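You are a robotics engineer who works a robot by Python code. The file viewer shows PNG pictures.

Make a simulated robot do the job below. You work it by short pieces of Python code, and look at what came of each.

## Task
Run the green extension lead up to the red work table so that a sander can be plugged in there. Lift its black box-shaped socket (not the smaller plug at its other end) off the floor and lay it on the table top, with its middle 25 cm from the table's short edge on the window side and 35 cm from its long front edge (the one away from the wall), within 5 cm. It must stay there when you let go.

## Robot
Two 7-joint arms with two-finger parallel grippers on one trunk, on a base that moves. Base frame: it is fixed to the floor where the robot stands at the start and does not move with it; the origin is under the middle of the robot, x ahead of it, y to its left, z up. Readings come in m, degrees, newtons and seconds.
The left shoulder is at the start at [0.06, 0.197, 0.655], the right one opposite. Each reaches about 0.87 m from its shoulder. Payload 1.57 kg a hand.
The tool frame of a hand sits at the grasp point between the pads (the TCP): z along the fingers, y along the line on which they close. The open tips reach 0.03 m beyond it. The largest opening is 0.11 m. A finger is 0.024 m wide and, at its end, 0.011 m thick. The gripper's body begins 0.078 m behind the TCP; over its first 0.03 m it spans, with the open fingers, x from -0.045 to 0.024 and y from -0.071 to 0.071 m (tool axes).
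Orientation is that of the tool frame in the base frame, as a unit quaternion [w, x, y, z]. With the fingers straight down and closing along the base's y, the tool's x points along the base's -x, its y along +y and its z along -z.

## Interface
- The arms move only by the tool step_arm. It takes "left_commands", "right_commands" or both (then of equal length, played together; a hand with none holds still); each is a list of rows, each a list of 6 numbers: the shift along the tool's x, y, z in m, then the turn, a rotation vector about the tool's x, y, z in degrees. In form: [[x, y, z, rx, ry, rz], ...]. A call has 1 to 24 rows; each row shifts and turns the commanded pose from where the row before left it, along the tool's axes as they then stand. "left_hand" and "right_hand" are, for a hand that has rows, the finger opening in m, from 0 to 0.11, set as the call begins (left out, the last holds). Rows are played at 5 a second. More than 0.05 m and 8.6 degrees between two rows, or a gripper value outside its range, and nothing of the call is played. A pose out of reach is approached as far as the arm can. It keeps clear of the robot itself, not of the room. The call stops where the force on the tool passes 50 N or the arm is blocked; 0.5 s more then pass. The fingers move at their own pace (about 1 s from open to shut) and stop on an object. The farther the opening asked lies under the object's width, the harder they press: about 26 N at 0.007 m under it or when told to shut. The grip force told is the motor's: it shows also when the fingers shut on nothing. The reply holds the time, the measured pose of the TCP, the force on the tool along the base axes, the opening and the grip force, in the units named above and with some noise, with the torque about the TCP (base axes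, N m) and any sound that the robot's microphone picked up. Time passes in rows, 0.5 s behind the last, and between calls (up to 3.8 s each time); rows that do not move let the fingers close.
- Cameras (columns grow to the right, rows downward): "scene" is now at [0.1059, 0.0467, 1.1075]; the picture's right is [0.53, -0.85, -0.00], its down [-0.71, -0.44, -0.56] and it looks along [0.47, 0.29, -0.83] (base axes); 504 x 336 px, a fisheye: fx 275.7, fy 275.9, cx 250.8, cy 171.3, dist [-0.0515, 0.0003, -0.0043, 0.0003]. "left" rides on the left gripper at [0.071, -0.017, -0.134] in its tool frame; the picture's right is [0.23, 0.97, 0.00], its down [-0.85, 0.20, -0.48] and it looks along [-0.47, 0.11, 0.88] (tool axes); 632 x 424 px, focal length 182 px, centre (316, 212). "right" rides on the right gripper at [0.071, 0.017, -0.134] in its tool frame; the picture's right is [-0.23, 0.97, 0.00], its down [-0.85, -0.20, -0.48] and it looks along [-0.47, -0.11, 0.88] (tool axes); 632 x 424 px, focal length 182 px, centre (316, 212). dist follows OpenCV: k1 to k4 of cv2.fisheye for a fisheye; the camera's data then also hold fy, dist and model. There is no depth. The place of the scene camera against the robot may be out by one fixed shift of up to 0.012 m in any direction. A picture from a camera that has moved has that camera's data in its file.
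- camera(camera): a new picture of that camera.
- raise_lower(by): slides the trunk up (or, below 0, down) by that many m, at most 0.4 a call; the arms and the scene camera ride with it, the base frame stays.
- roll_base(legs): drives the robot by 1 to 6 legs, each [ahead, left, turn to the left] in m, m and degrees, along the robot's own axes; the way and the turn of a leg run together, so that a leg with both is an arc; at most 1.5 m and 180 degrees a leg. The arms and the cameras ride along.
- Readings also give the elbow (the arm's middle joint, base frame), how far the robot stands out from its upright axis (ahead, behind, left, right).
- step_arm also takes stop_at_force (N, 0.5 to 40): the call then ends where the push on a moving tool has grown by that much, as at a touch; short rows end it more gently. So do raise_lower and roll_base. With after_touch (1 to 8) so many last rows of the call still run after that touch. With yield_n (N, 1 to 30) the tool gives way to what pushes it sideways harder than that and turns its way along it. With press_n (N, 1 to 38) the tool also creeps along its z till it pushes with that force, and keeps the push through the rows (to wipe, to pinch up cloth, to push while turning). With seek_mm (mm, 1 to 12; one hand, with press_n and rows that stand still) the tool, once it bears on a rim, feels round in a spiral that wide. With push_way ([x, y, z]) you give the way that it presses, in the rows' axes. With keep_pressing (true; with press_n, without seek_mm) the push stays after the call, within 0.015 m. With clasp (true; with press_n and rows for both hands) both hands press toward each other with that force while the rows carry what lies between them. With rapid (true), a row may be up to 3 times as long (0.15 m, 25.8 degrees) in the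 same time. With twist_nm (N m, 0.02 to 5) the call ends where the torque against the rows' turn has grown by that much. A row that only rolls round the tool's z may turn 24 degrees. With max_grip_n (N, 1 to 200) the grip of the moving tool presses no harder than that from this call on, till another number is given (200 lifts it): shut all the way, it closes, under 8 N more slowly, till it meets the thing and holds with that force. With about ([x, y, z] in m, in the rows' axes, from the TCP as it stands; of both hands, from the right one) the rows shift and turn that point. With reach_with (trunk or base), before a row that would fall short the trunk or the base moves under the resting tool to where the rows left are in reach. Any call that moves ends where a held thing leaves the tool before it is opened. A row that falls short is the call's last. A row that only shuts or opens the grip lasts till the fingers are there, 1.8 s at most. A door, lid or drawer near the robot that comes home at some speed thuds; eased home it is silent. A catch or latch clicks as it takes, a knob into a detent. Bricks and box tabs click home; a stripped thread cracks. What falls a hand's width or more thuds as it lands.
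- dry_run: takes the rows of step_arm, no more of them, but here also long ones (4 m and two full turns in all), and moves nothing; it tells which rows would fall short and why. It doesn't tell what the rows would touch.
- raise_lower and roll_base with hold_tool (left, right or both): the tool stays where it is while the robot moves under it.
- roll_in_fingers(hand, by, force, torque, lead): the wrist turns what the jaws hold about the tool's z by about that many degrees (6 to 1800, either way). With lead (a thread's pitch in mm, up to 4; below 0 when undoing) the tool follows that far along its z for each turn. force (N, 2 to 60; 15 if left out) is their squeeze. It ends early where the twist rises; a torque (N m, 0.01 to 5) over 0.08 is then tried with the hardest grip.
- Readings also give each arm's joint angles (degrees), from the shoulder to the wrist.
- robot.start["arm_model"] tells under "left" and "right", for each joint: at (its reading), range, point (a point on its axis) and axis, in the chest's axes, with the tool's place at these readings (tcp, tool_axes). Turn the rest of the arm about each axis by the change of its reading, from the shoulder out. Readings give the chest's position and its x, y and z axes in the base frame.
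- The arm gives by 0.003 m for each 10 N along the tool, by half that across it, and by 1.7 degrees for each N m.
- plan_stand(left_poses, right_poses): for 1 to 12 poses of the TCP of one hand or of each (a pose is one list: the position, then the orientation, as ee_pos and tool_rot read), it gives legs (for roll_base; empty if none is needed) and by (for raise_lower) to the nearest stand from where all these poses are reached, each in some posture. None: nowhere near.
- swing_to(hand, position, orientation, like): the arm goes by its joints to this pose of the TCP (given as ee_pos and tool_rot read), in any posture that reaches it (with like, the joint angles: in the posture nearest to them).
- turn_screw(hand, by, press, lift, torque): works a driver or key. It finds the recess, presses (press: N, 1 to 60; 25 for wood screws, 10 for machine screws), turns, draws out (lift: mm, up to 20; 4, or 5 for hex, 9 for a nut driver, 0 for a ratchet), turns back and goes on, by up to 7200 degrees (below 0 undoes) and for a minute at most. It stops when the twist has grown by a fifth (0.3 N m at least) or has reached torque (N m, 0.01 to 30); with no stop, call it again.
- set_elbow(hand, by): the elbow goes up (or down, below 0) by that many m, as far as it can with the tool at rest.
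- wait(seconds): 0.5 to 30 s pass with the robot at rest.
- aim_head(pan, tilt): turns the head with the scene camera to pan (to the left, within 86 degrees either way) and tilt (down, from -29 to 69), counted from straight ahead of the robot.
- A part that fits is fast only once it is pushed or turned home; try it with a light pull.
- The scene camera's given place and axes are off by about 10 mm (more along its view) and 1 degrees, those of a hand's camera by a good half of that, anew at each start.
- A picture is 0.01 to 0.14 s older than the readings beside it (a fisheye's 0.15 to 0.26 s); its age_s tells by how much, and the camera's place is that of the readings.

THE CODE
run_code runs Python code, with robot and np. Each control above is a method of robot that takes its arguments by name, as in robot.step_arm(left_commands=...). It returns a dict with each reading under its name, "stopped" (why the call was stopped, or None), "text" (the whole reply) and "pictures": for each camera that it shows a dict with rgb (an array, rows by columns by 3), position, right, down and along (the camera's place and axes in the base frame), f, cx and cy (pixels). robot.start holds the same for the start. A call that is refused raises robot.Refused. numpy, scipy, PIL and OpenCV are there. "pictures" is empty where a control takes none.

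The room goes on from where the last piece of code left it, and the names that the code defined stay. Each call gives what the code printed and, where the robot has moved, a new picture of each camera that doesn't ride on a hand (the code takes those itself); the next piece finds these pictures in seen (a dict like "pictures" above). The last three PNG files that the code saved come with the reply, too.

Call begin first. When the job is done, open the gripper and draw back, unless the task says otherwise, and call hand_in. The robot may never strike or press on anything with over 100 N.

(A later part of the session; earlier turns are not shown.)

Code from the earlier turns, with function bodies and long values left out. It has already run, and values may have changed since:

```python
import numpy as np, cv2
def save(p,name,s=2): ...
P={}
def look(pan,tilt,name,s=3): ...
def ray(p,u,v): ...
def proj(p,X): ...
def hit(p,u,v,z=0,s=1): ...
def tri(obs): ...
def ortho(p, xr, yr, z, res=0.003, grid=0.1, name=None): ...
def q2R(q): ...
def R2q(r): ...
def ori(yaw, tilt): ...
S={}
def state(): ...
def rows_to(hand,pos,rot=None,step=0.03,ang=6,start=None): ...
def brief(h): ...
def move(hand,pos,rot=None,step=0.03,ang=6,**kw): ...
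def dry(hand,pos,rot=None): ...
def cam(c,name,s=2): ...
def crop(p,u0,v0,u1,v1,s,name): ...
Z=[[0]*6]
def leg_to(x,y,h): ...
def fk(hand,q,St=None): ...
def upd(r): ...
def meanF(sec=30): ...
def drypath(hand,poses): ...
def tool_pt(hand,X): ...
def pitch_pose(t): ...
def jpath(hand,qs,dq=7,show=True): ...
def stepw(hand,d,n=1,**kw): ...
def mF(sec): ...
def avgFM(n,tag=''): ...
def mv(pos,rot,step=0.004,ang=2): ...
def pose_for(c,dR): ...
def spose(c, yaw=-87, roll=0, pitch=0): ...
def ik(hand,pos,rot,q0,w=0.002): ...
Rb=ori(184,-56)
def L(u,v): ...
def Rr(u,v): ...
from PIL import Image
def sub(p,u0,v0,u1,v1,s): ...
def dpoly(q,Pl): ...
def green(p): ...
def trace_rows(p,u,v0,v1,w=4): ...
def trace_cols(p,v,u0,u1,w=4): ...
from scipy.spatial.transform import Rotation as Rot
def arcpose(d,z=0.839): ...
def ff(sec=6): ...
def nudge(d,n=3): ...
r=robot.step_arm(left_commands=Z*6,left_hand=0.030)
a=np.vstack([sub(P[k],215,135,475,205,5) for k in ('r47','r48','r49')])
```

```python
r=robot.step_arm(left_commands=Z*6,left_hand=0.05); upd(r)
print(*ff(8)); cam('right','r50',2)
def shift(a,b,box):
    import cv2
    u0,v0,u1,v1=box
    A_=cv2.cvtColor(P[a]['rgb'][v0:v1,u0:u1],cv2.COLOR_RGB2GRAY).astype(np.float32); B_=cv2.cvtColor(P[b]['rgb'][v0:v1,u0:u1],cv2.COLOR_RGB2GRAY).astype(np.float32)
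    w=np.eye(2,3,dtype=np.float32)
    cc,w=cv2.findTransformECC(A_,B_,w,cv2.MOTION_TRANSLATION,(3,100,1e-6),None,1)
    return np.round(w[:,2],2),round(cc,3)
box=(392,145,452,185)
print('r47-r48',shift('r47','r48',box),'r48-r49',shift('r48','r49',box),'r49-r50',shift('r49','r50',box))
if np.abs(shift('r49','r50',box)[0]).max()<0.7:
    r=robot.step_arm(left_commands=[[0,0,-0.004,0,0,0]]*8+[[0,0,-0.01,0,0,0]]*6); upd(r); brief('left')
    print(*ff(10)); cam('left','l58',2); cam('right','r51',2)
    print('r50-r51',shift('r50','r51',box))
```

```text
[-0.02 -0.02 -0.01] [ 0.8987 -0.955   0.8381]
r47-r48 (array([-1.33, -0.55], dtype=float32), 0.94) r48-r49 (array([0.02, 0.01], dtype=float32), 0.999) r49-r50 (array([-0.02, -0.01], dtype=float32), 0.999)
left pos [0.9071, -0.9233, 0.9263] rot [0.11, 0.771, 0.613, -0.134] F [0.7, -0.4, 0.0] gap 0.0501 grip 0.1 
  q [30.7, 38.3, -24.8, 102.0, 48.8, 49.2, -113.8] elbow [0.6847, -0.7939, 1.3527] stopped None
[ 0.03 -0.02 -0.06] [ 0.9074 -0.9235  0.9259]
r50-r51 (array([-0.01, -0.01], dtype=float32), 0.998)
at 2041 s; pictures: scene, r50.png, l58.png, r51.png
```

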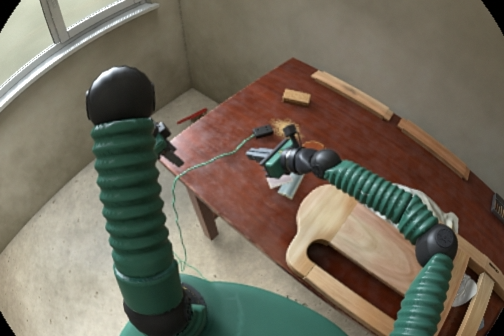

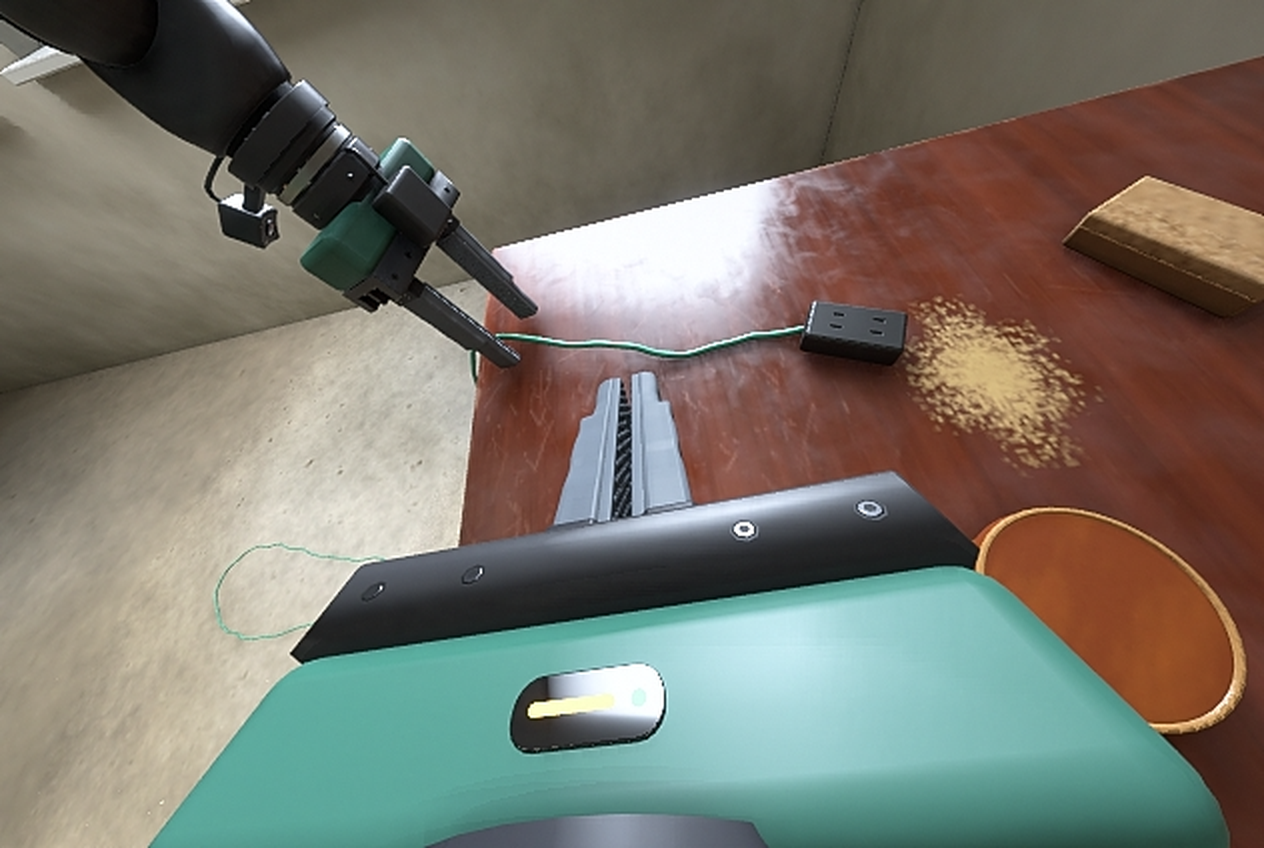

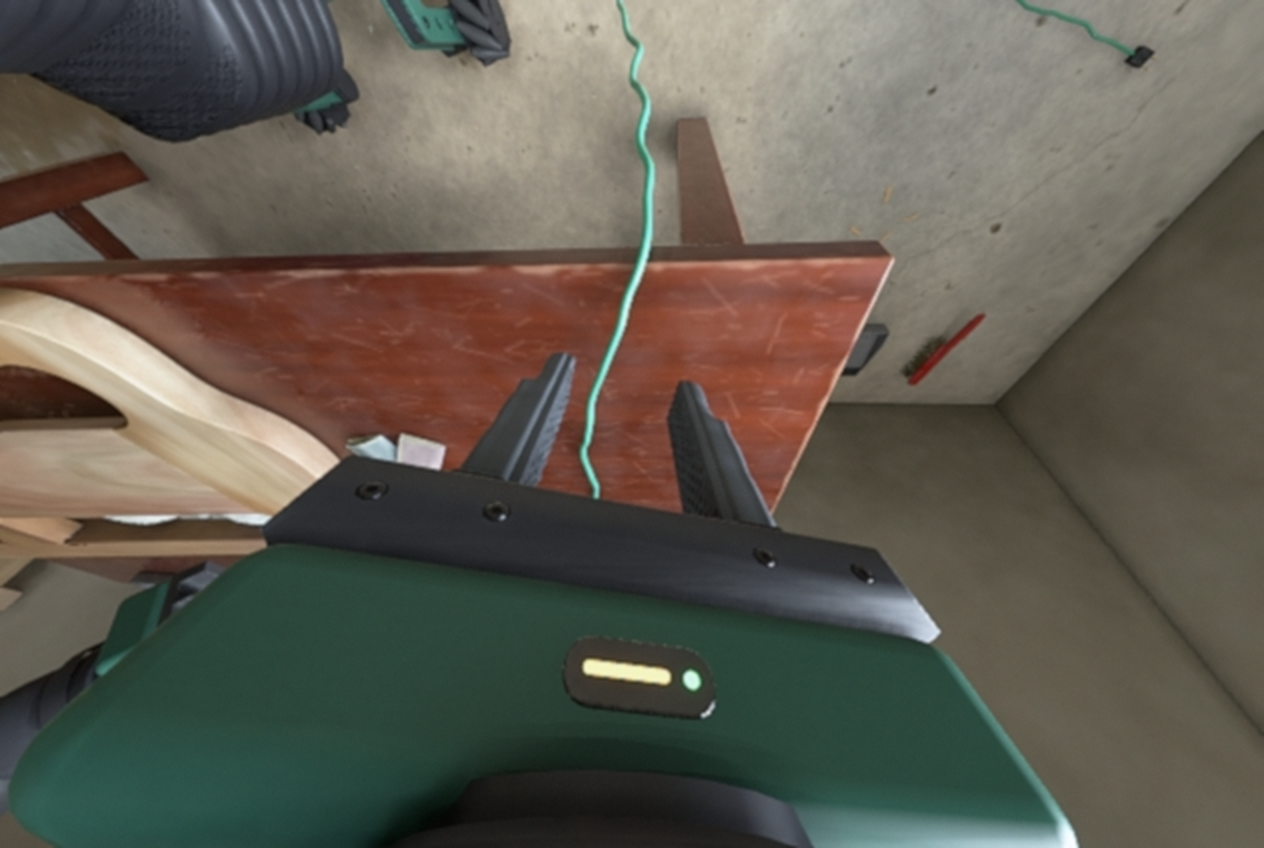

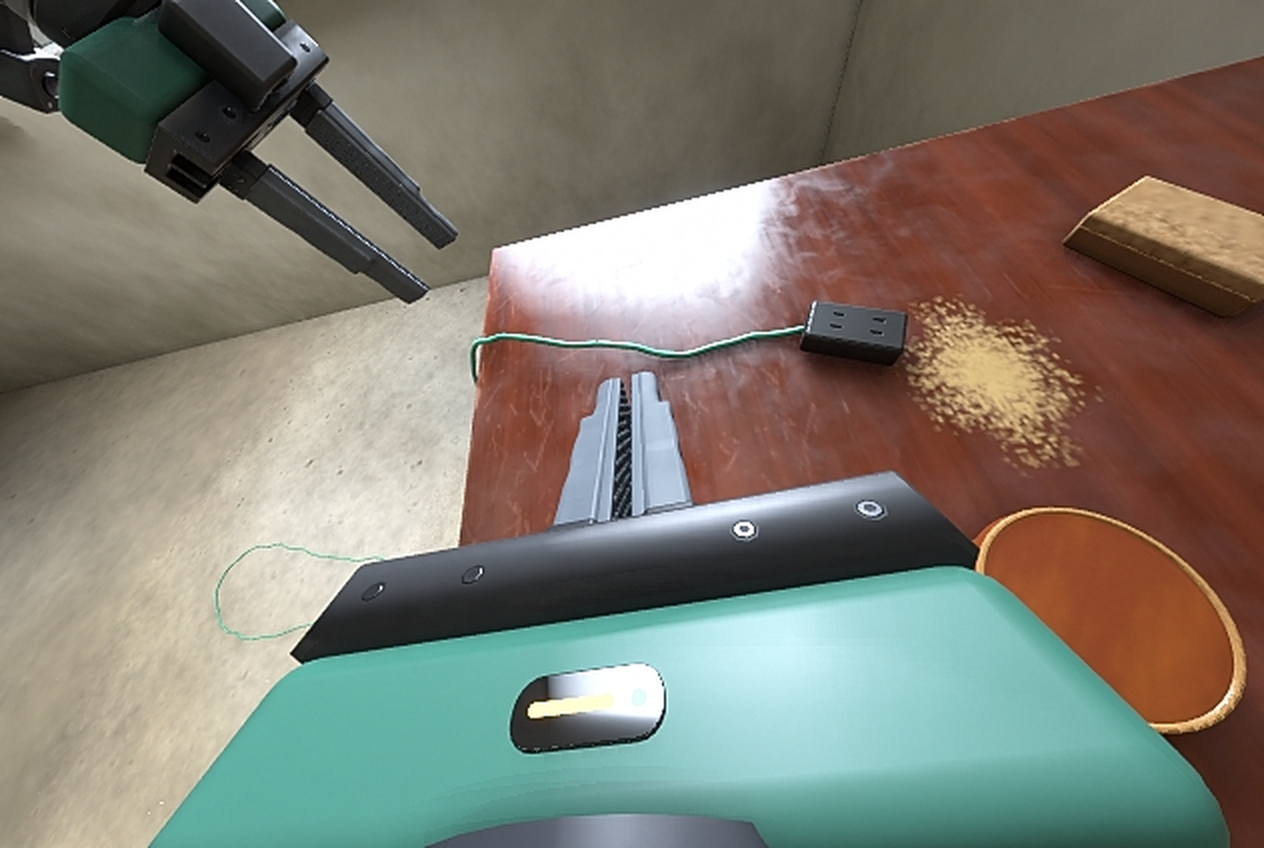

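```python
pm=[(np.array([0.92,-0.95,1.0]),ori(-100,20)),(np.array([0.92,-1.17,1.02]),ori(-90,20))]
if drypath('left',pm):
    for p_,R_ in pm: r=move('left',p_,R_,step=0.02,ang=4)
    ff(2); cam('left','l59',2)
    ortho(P['l59'],(0.6,1.15),(-1.5,-0.85),0.8,res=0.0007,grid=0.05,name='o.png')
```

```text
2 every row is in reach
left pos [0.9189, -0.9478, 0.9976] rot [0.111, 0.757, 0.63, -0.133] F [0.1, -0.1, -0.2] gap 0.0501 grip 0.0 
  q [26.6, 33.7, -28.1, 94.1, 42.1, 57.7, -99.9] elbow [0.6637, -0.7888, 1.3718] stopped None
left pos [0.9198, -1.1746, 1.0202] rot [0.123, 0.695, 0.698, -0.12] F [-0.7, -0.7, 0.8] gap 0.0501 grip 0.0 
  q [16.6, 59.2, -28.8, 42.9, 41.1, 69.9, -55.2] elbow [0.6789, -0.8816, 1.2628] stopped None
at 2048 s; pictures: scene, l59.png, o.png
```

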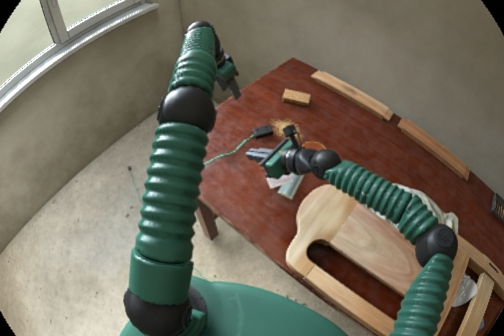

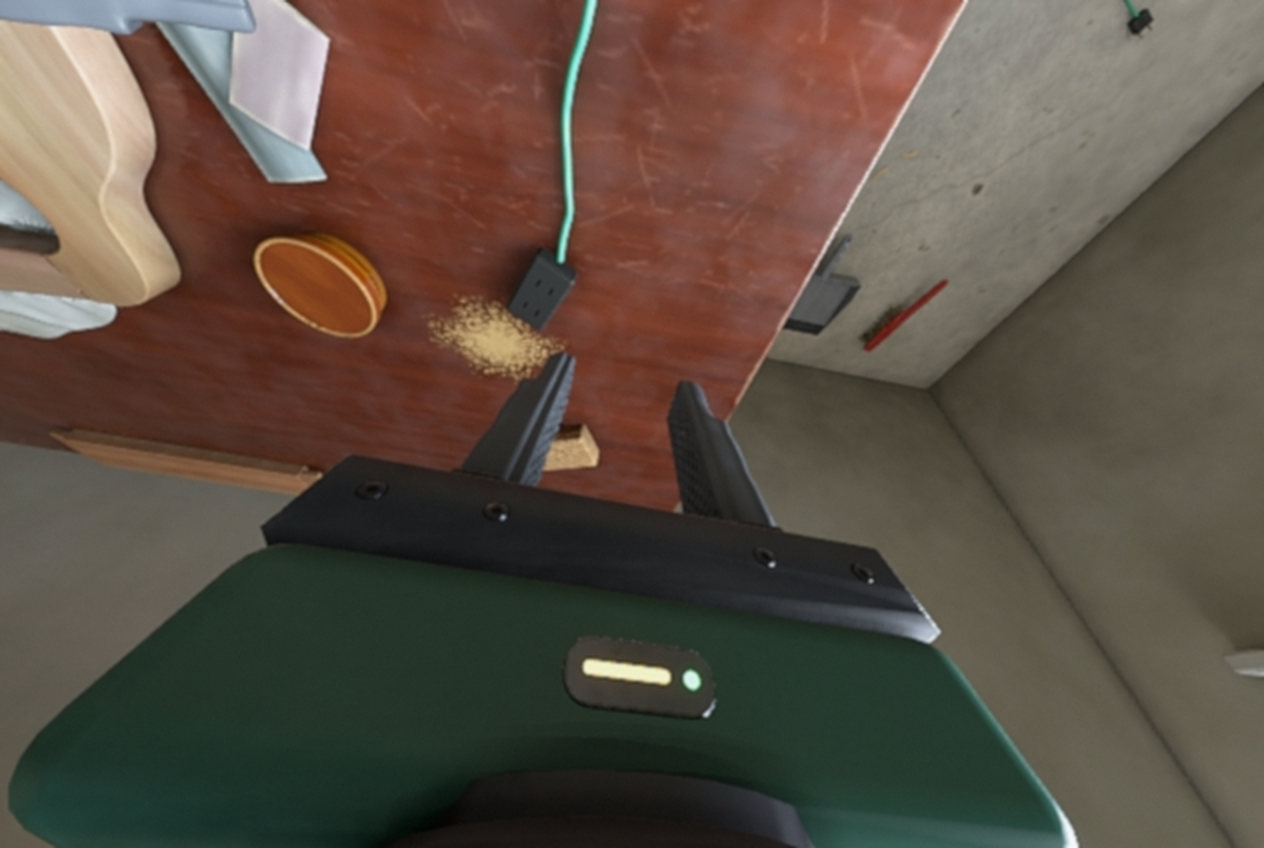

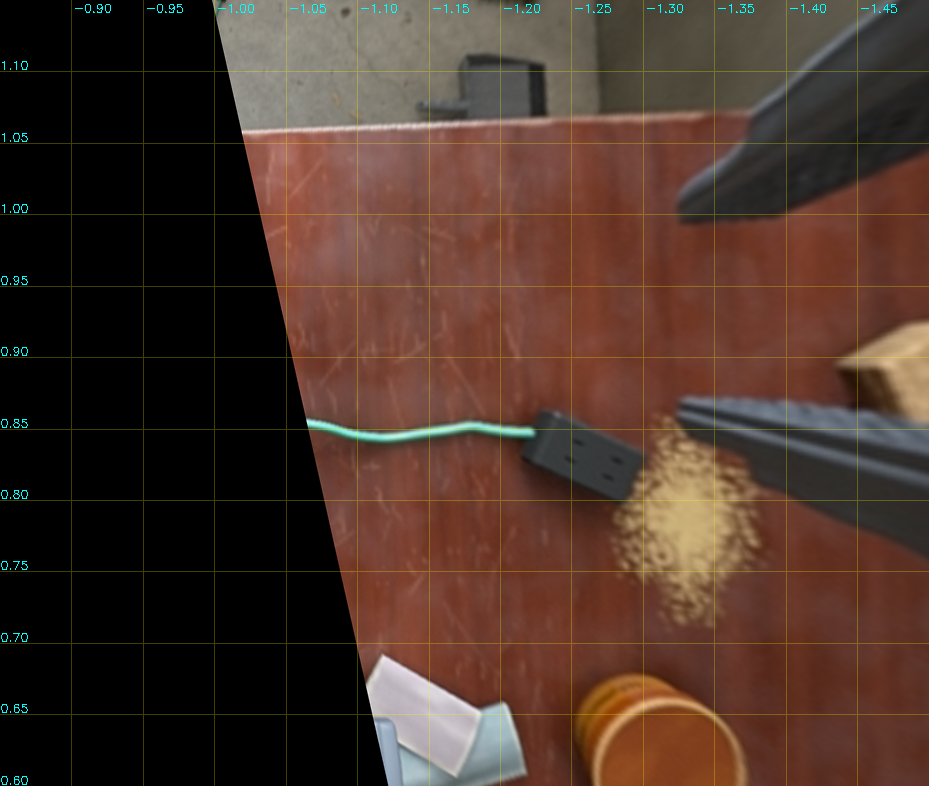

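```python
def dline(q,a,b):
    a=a[:2];b=b[:2];d=(b-a)/np.linalg.norm(b-a); v=q[:2]-a; return abs(d[0]*v[1]-d[1]*v[0])
pl=P['l59']; pr=P['r51']
ml=hit(pl,540.5,296,0.822,2); mr=hit(pr,857.5,324.5,0.822,2)
print('mid left',ml,'mid right',mr,'tri',tri([(pl,540.5,296,2),(pr,857.5,324.5,2)]))
# short edge
print('short L',dline(ml,hit(pl,967,0,0.8,2),hit(pl,730,417,0.8,2)))
print('short R',dline(mr,hit(pr,494,249,0.8,2),hit(pr,1262,57,0.8,2)))
print('front R',dline(mr,hit(pr,494,249,0.8,2),hit(pr,462,540,0.8,2)))
print('front L',dline(ml,hit(P['l58'],893,258,0.8,2),hit(P['l58'],200,272,0.8,2)))
ps=seen['scene'] if 'dist' in seen['scene'] else P['s54']
cam('scene','s60',2); ps=P['s60']
cs=hit(P['s50'],309,310,0.8,2); fe=hit(P['s50'],575,547,0.8,2); se=hit(P['s50'],587,116,0.8,2); ms=hit(ps,526,263,0.811,2)
print('scene: short',dline(ms,cs,se),'front',dline(ms,cs,fe),cs,ms)
```

```text
mid left [ 0.8363 -1.2481  0.822 ] mid right [ 0.8337 -1.252   0.822 ] tri (array([ 0.8354, -1.252 ,  0.8188]), [0.0016, 0.0016])
short L 0.23165952039808285
short R 0.23352537245178392
front R 0.3306258448582105
front L 0.3356234580556622
scene: short 0.24295328821921686 front 0.35702682020657633 [ 1.0894 -0.915   0.8   ] [ 0.8713 -1.2834  0.811 ]
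at 2048 s; pictures: s60.png
```

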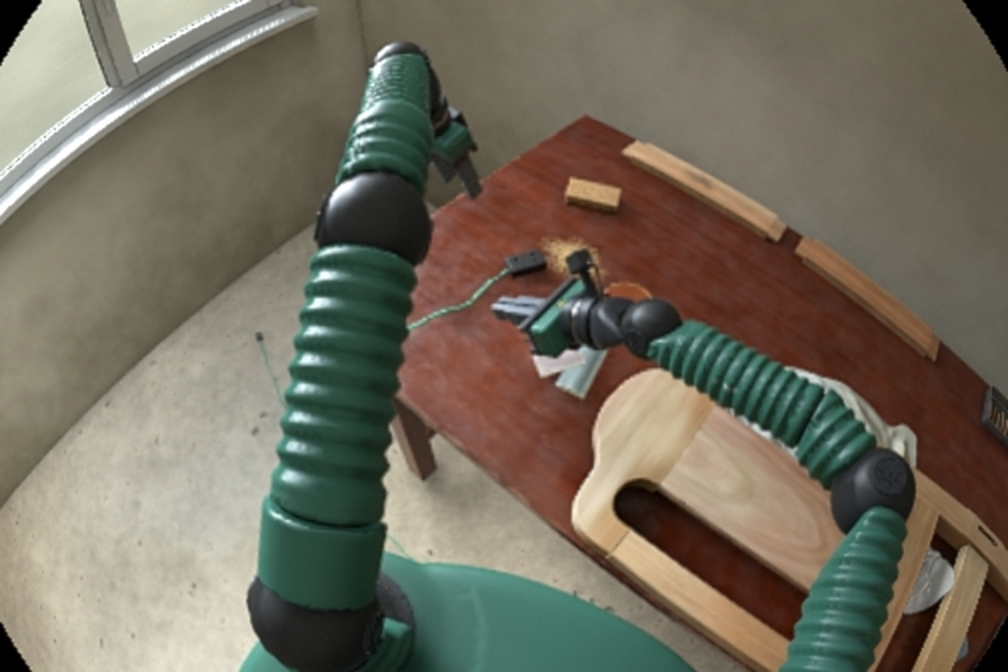

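```python
pm=[(np.array([1.0,-0.95,1.02]),ori(-85,10)),(np.array([1.05,-0.72,1.0]),ori(-80,0))]
if drypath('left',pm):
    for p_,R_ in pm: r=move('left',p_,R_,step=0.025,ang=4,left_hand=0.09)
r=robot.raise_lower(by=0.12); upd(r); print(r['stopped'])
pr_=np.array(r['right_ee_pos'])+[-0.07,0.04,0.0]
if drypath('right',[(pr_,Rb)]):
    r=move('right',pr_,Rb,step=0.015,ang=4,right_hand=0.08)
r=robot.wait(seconds=2); cam('right','r52',2)
for i in range(2):
    r=robot.wait(seconds=30); upd(r); print(r['stopped'],[l for l in r['text'].split('\n') if 'sound' in l.lower()])
cam('right','r53',2); cam('left','l61',2); cam('scene','s61',2)
u,v=[int(x) for x in np.array(proj(P['r53'],np.array([0.835,-1.251,0.815]))).ravel()]
print('shift in 60 s (px)',shift('r52','r53',(u-24,v-16,u+24,v+16)),u,v)
brief('left'); brief('right')
```

```text
2 every row is in reach
left pos [1.004, -0.9464, 1.0193] rot [0.066, 0.673, 0.734, -0.061] F [-0.8, 0.4, 0.1] gap 0.0902 grip 0.1 
  q [27.3, 47.1, -36.2, 67.4, 37.3, 70.6, -75.8] elbow [0.7005, -0.8202, 1.3201] stopped None
left pos [1.0469, -0.7213, 0.9985] rot [0.0, 0.644, 0.765, 0.001] F [-0.5, -0.1, -0.2] gap 0.0902 grip 0.1 
  q [43.9, 47.7, -40.9, 72.3, 31.0, 70.5, -91.0] elbow [0.7409, -0.7614, 1.3196] stopped None
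None
1 every row is in reach
right pos [0.6472, -1.0513, 1.0528] rot [-0.015, 0.882, 0.03, 0.471] F [0.5, 0.3, 0.4] gap 0.0804 grip 0.0 
  q [10.8, 63.2, 54.2, 104.8, 103.9, 4.7, 8.0] elbow [0.1909, -1.0404, 1.3733] stopped None
None []
None []
shift in 60 s (px) (array([0.02, 0.02], dtype=float32), 0.999) 415 174
left pos [1.0483, -0.7235, 1.1206] rot [0.0, 0.644, 0.765, 0.001] F [1.5, 0.3, 0.0] gap 0.0902 grip 0.0 
  q [43.1, 48.2, -42.3, 72.3, 32.1, 70.9, -91.6] elbow [0.7439, -0.761, 1.4377] stopped None
right pos [0.6473, -1.0502, 1.0523] rot [-0.015, 0.883, 0.031, 0.469] F [-0.5, -0.6, -0.6] gap 0.0804 grip 0.1 
  q [10.8, 63.3, 54.3, 104.8, 103.8, 4.5, 8.0] elbow [0.1889, -1.0428, 1.3696] stopped None
at 2118 s; pictures: scene, r53.png, l61.png, s61.png
```

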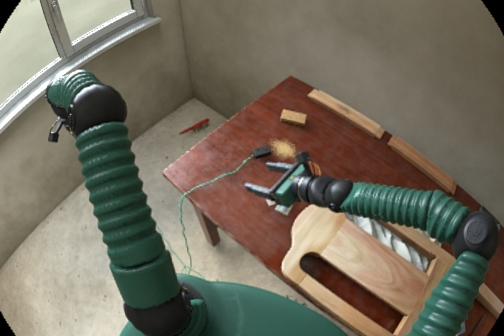

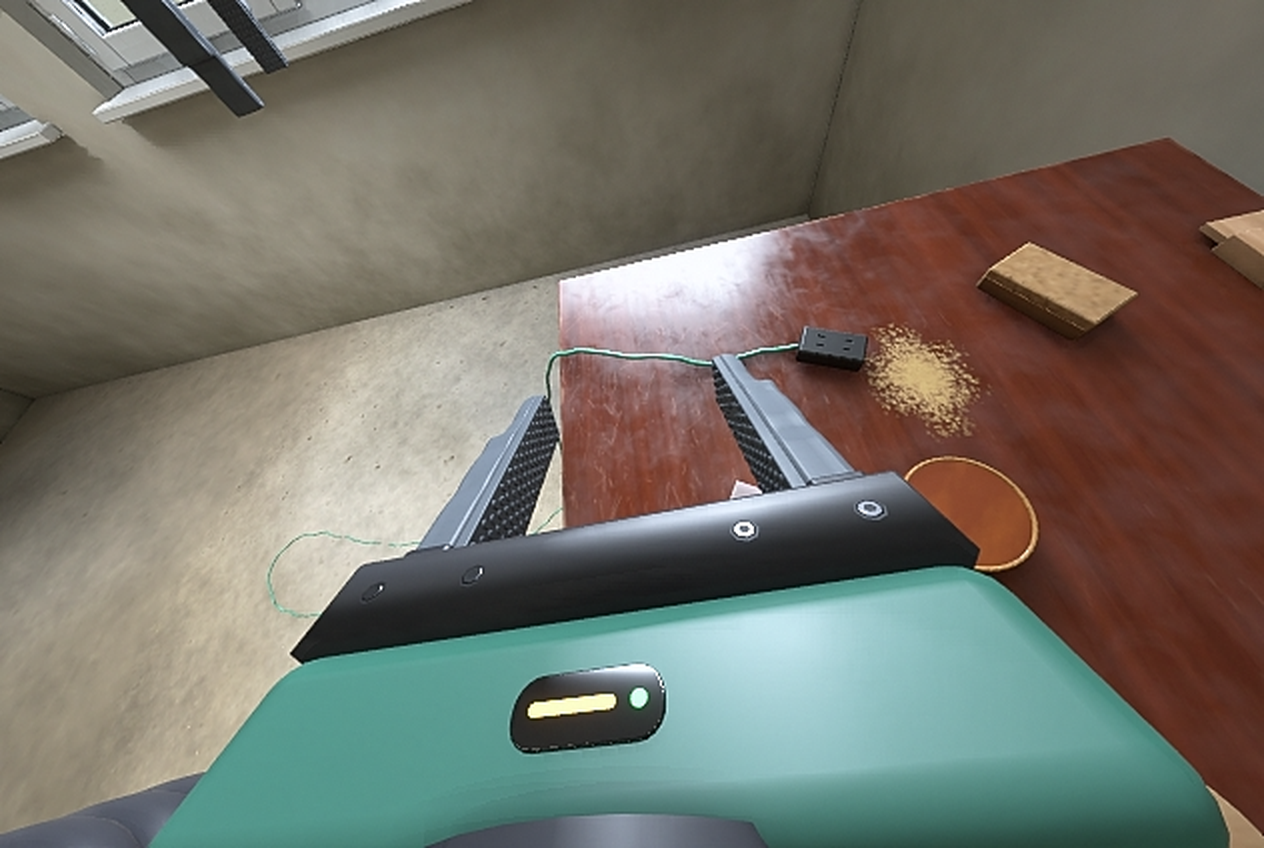

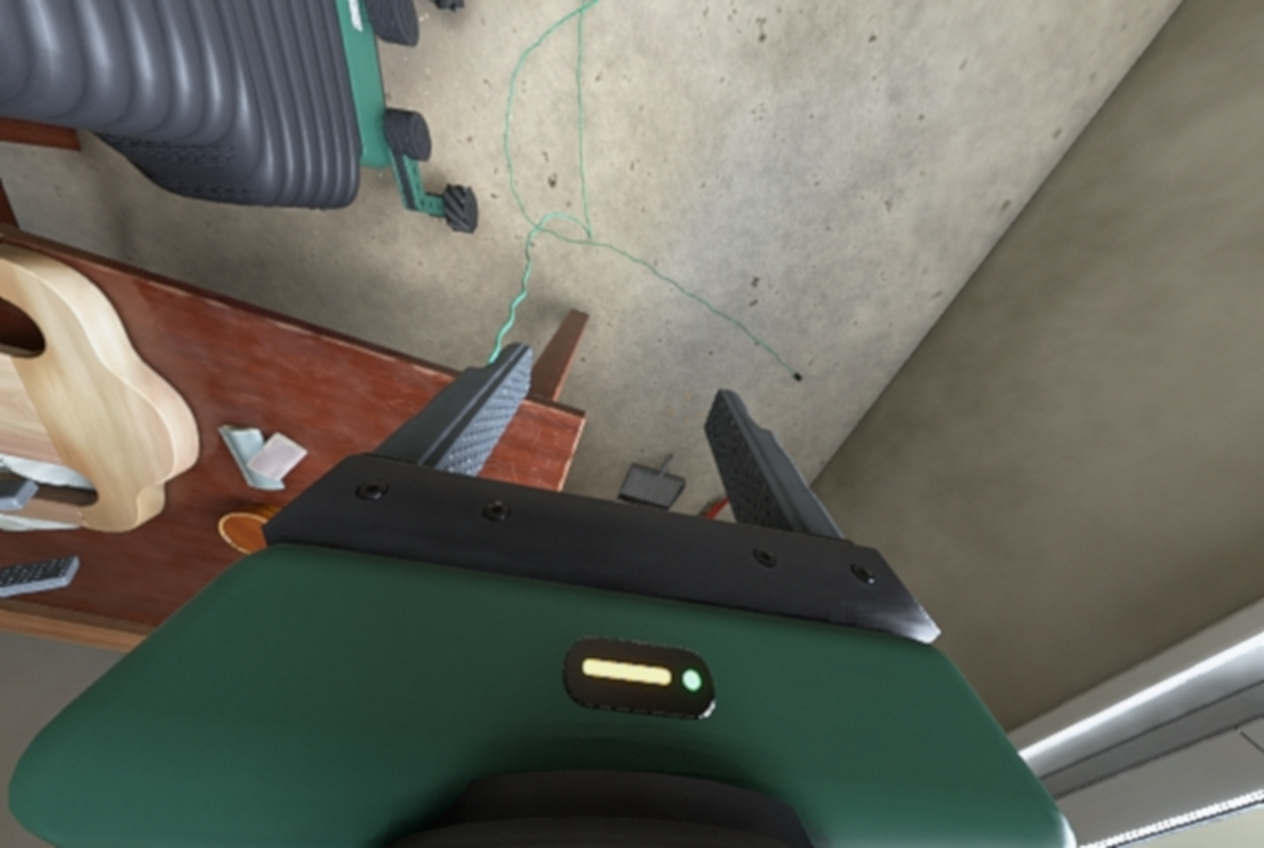

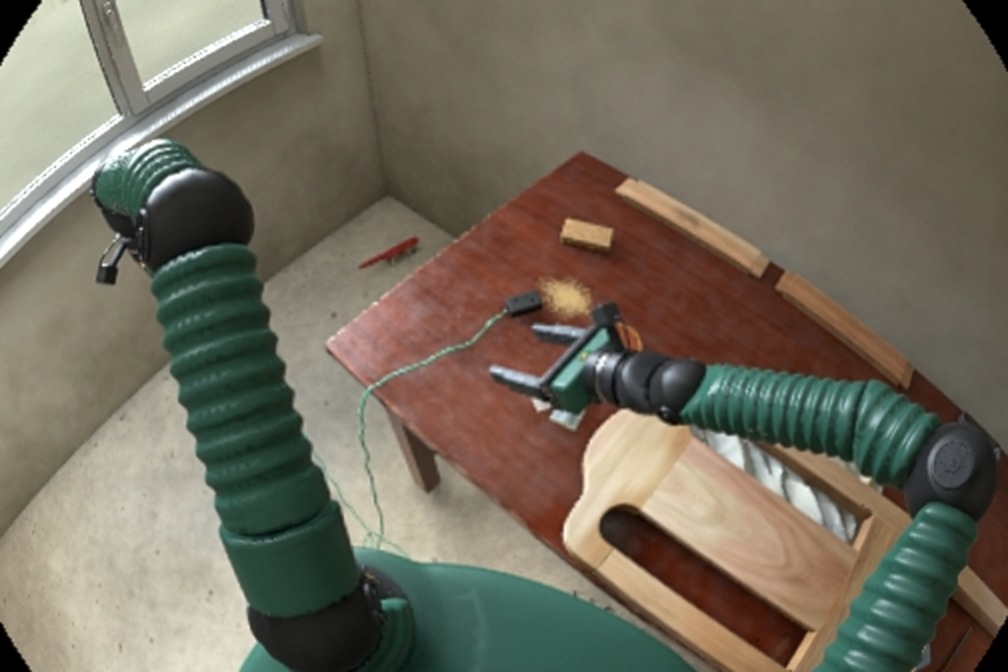

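Request:
hand_in()

```text
Handed in.
```

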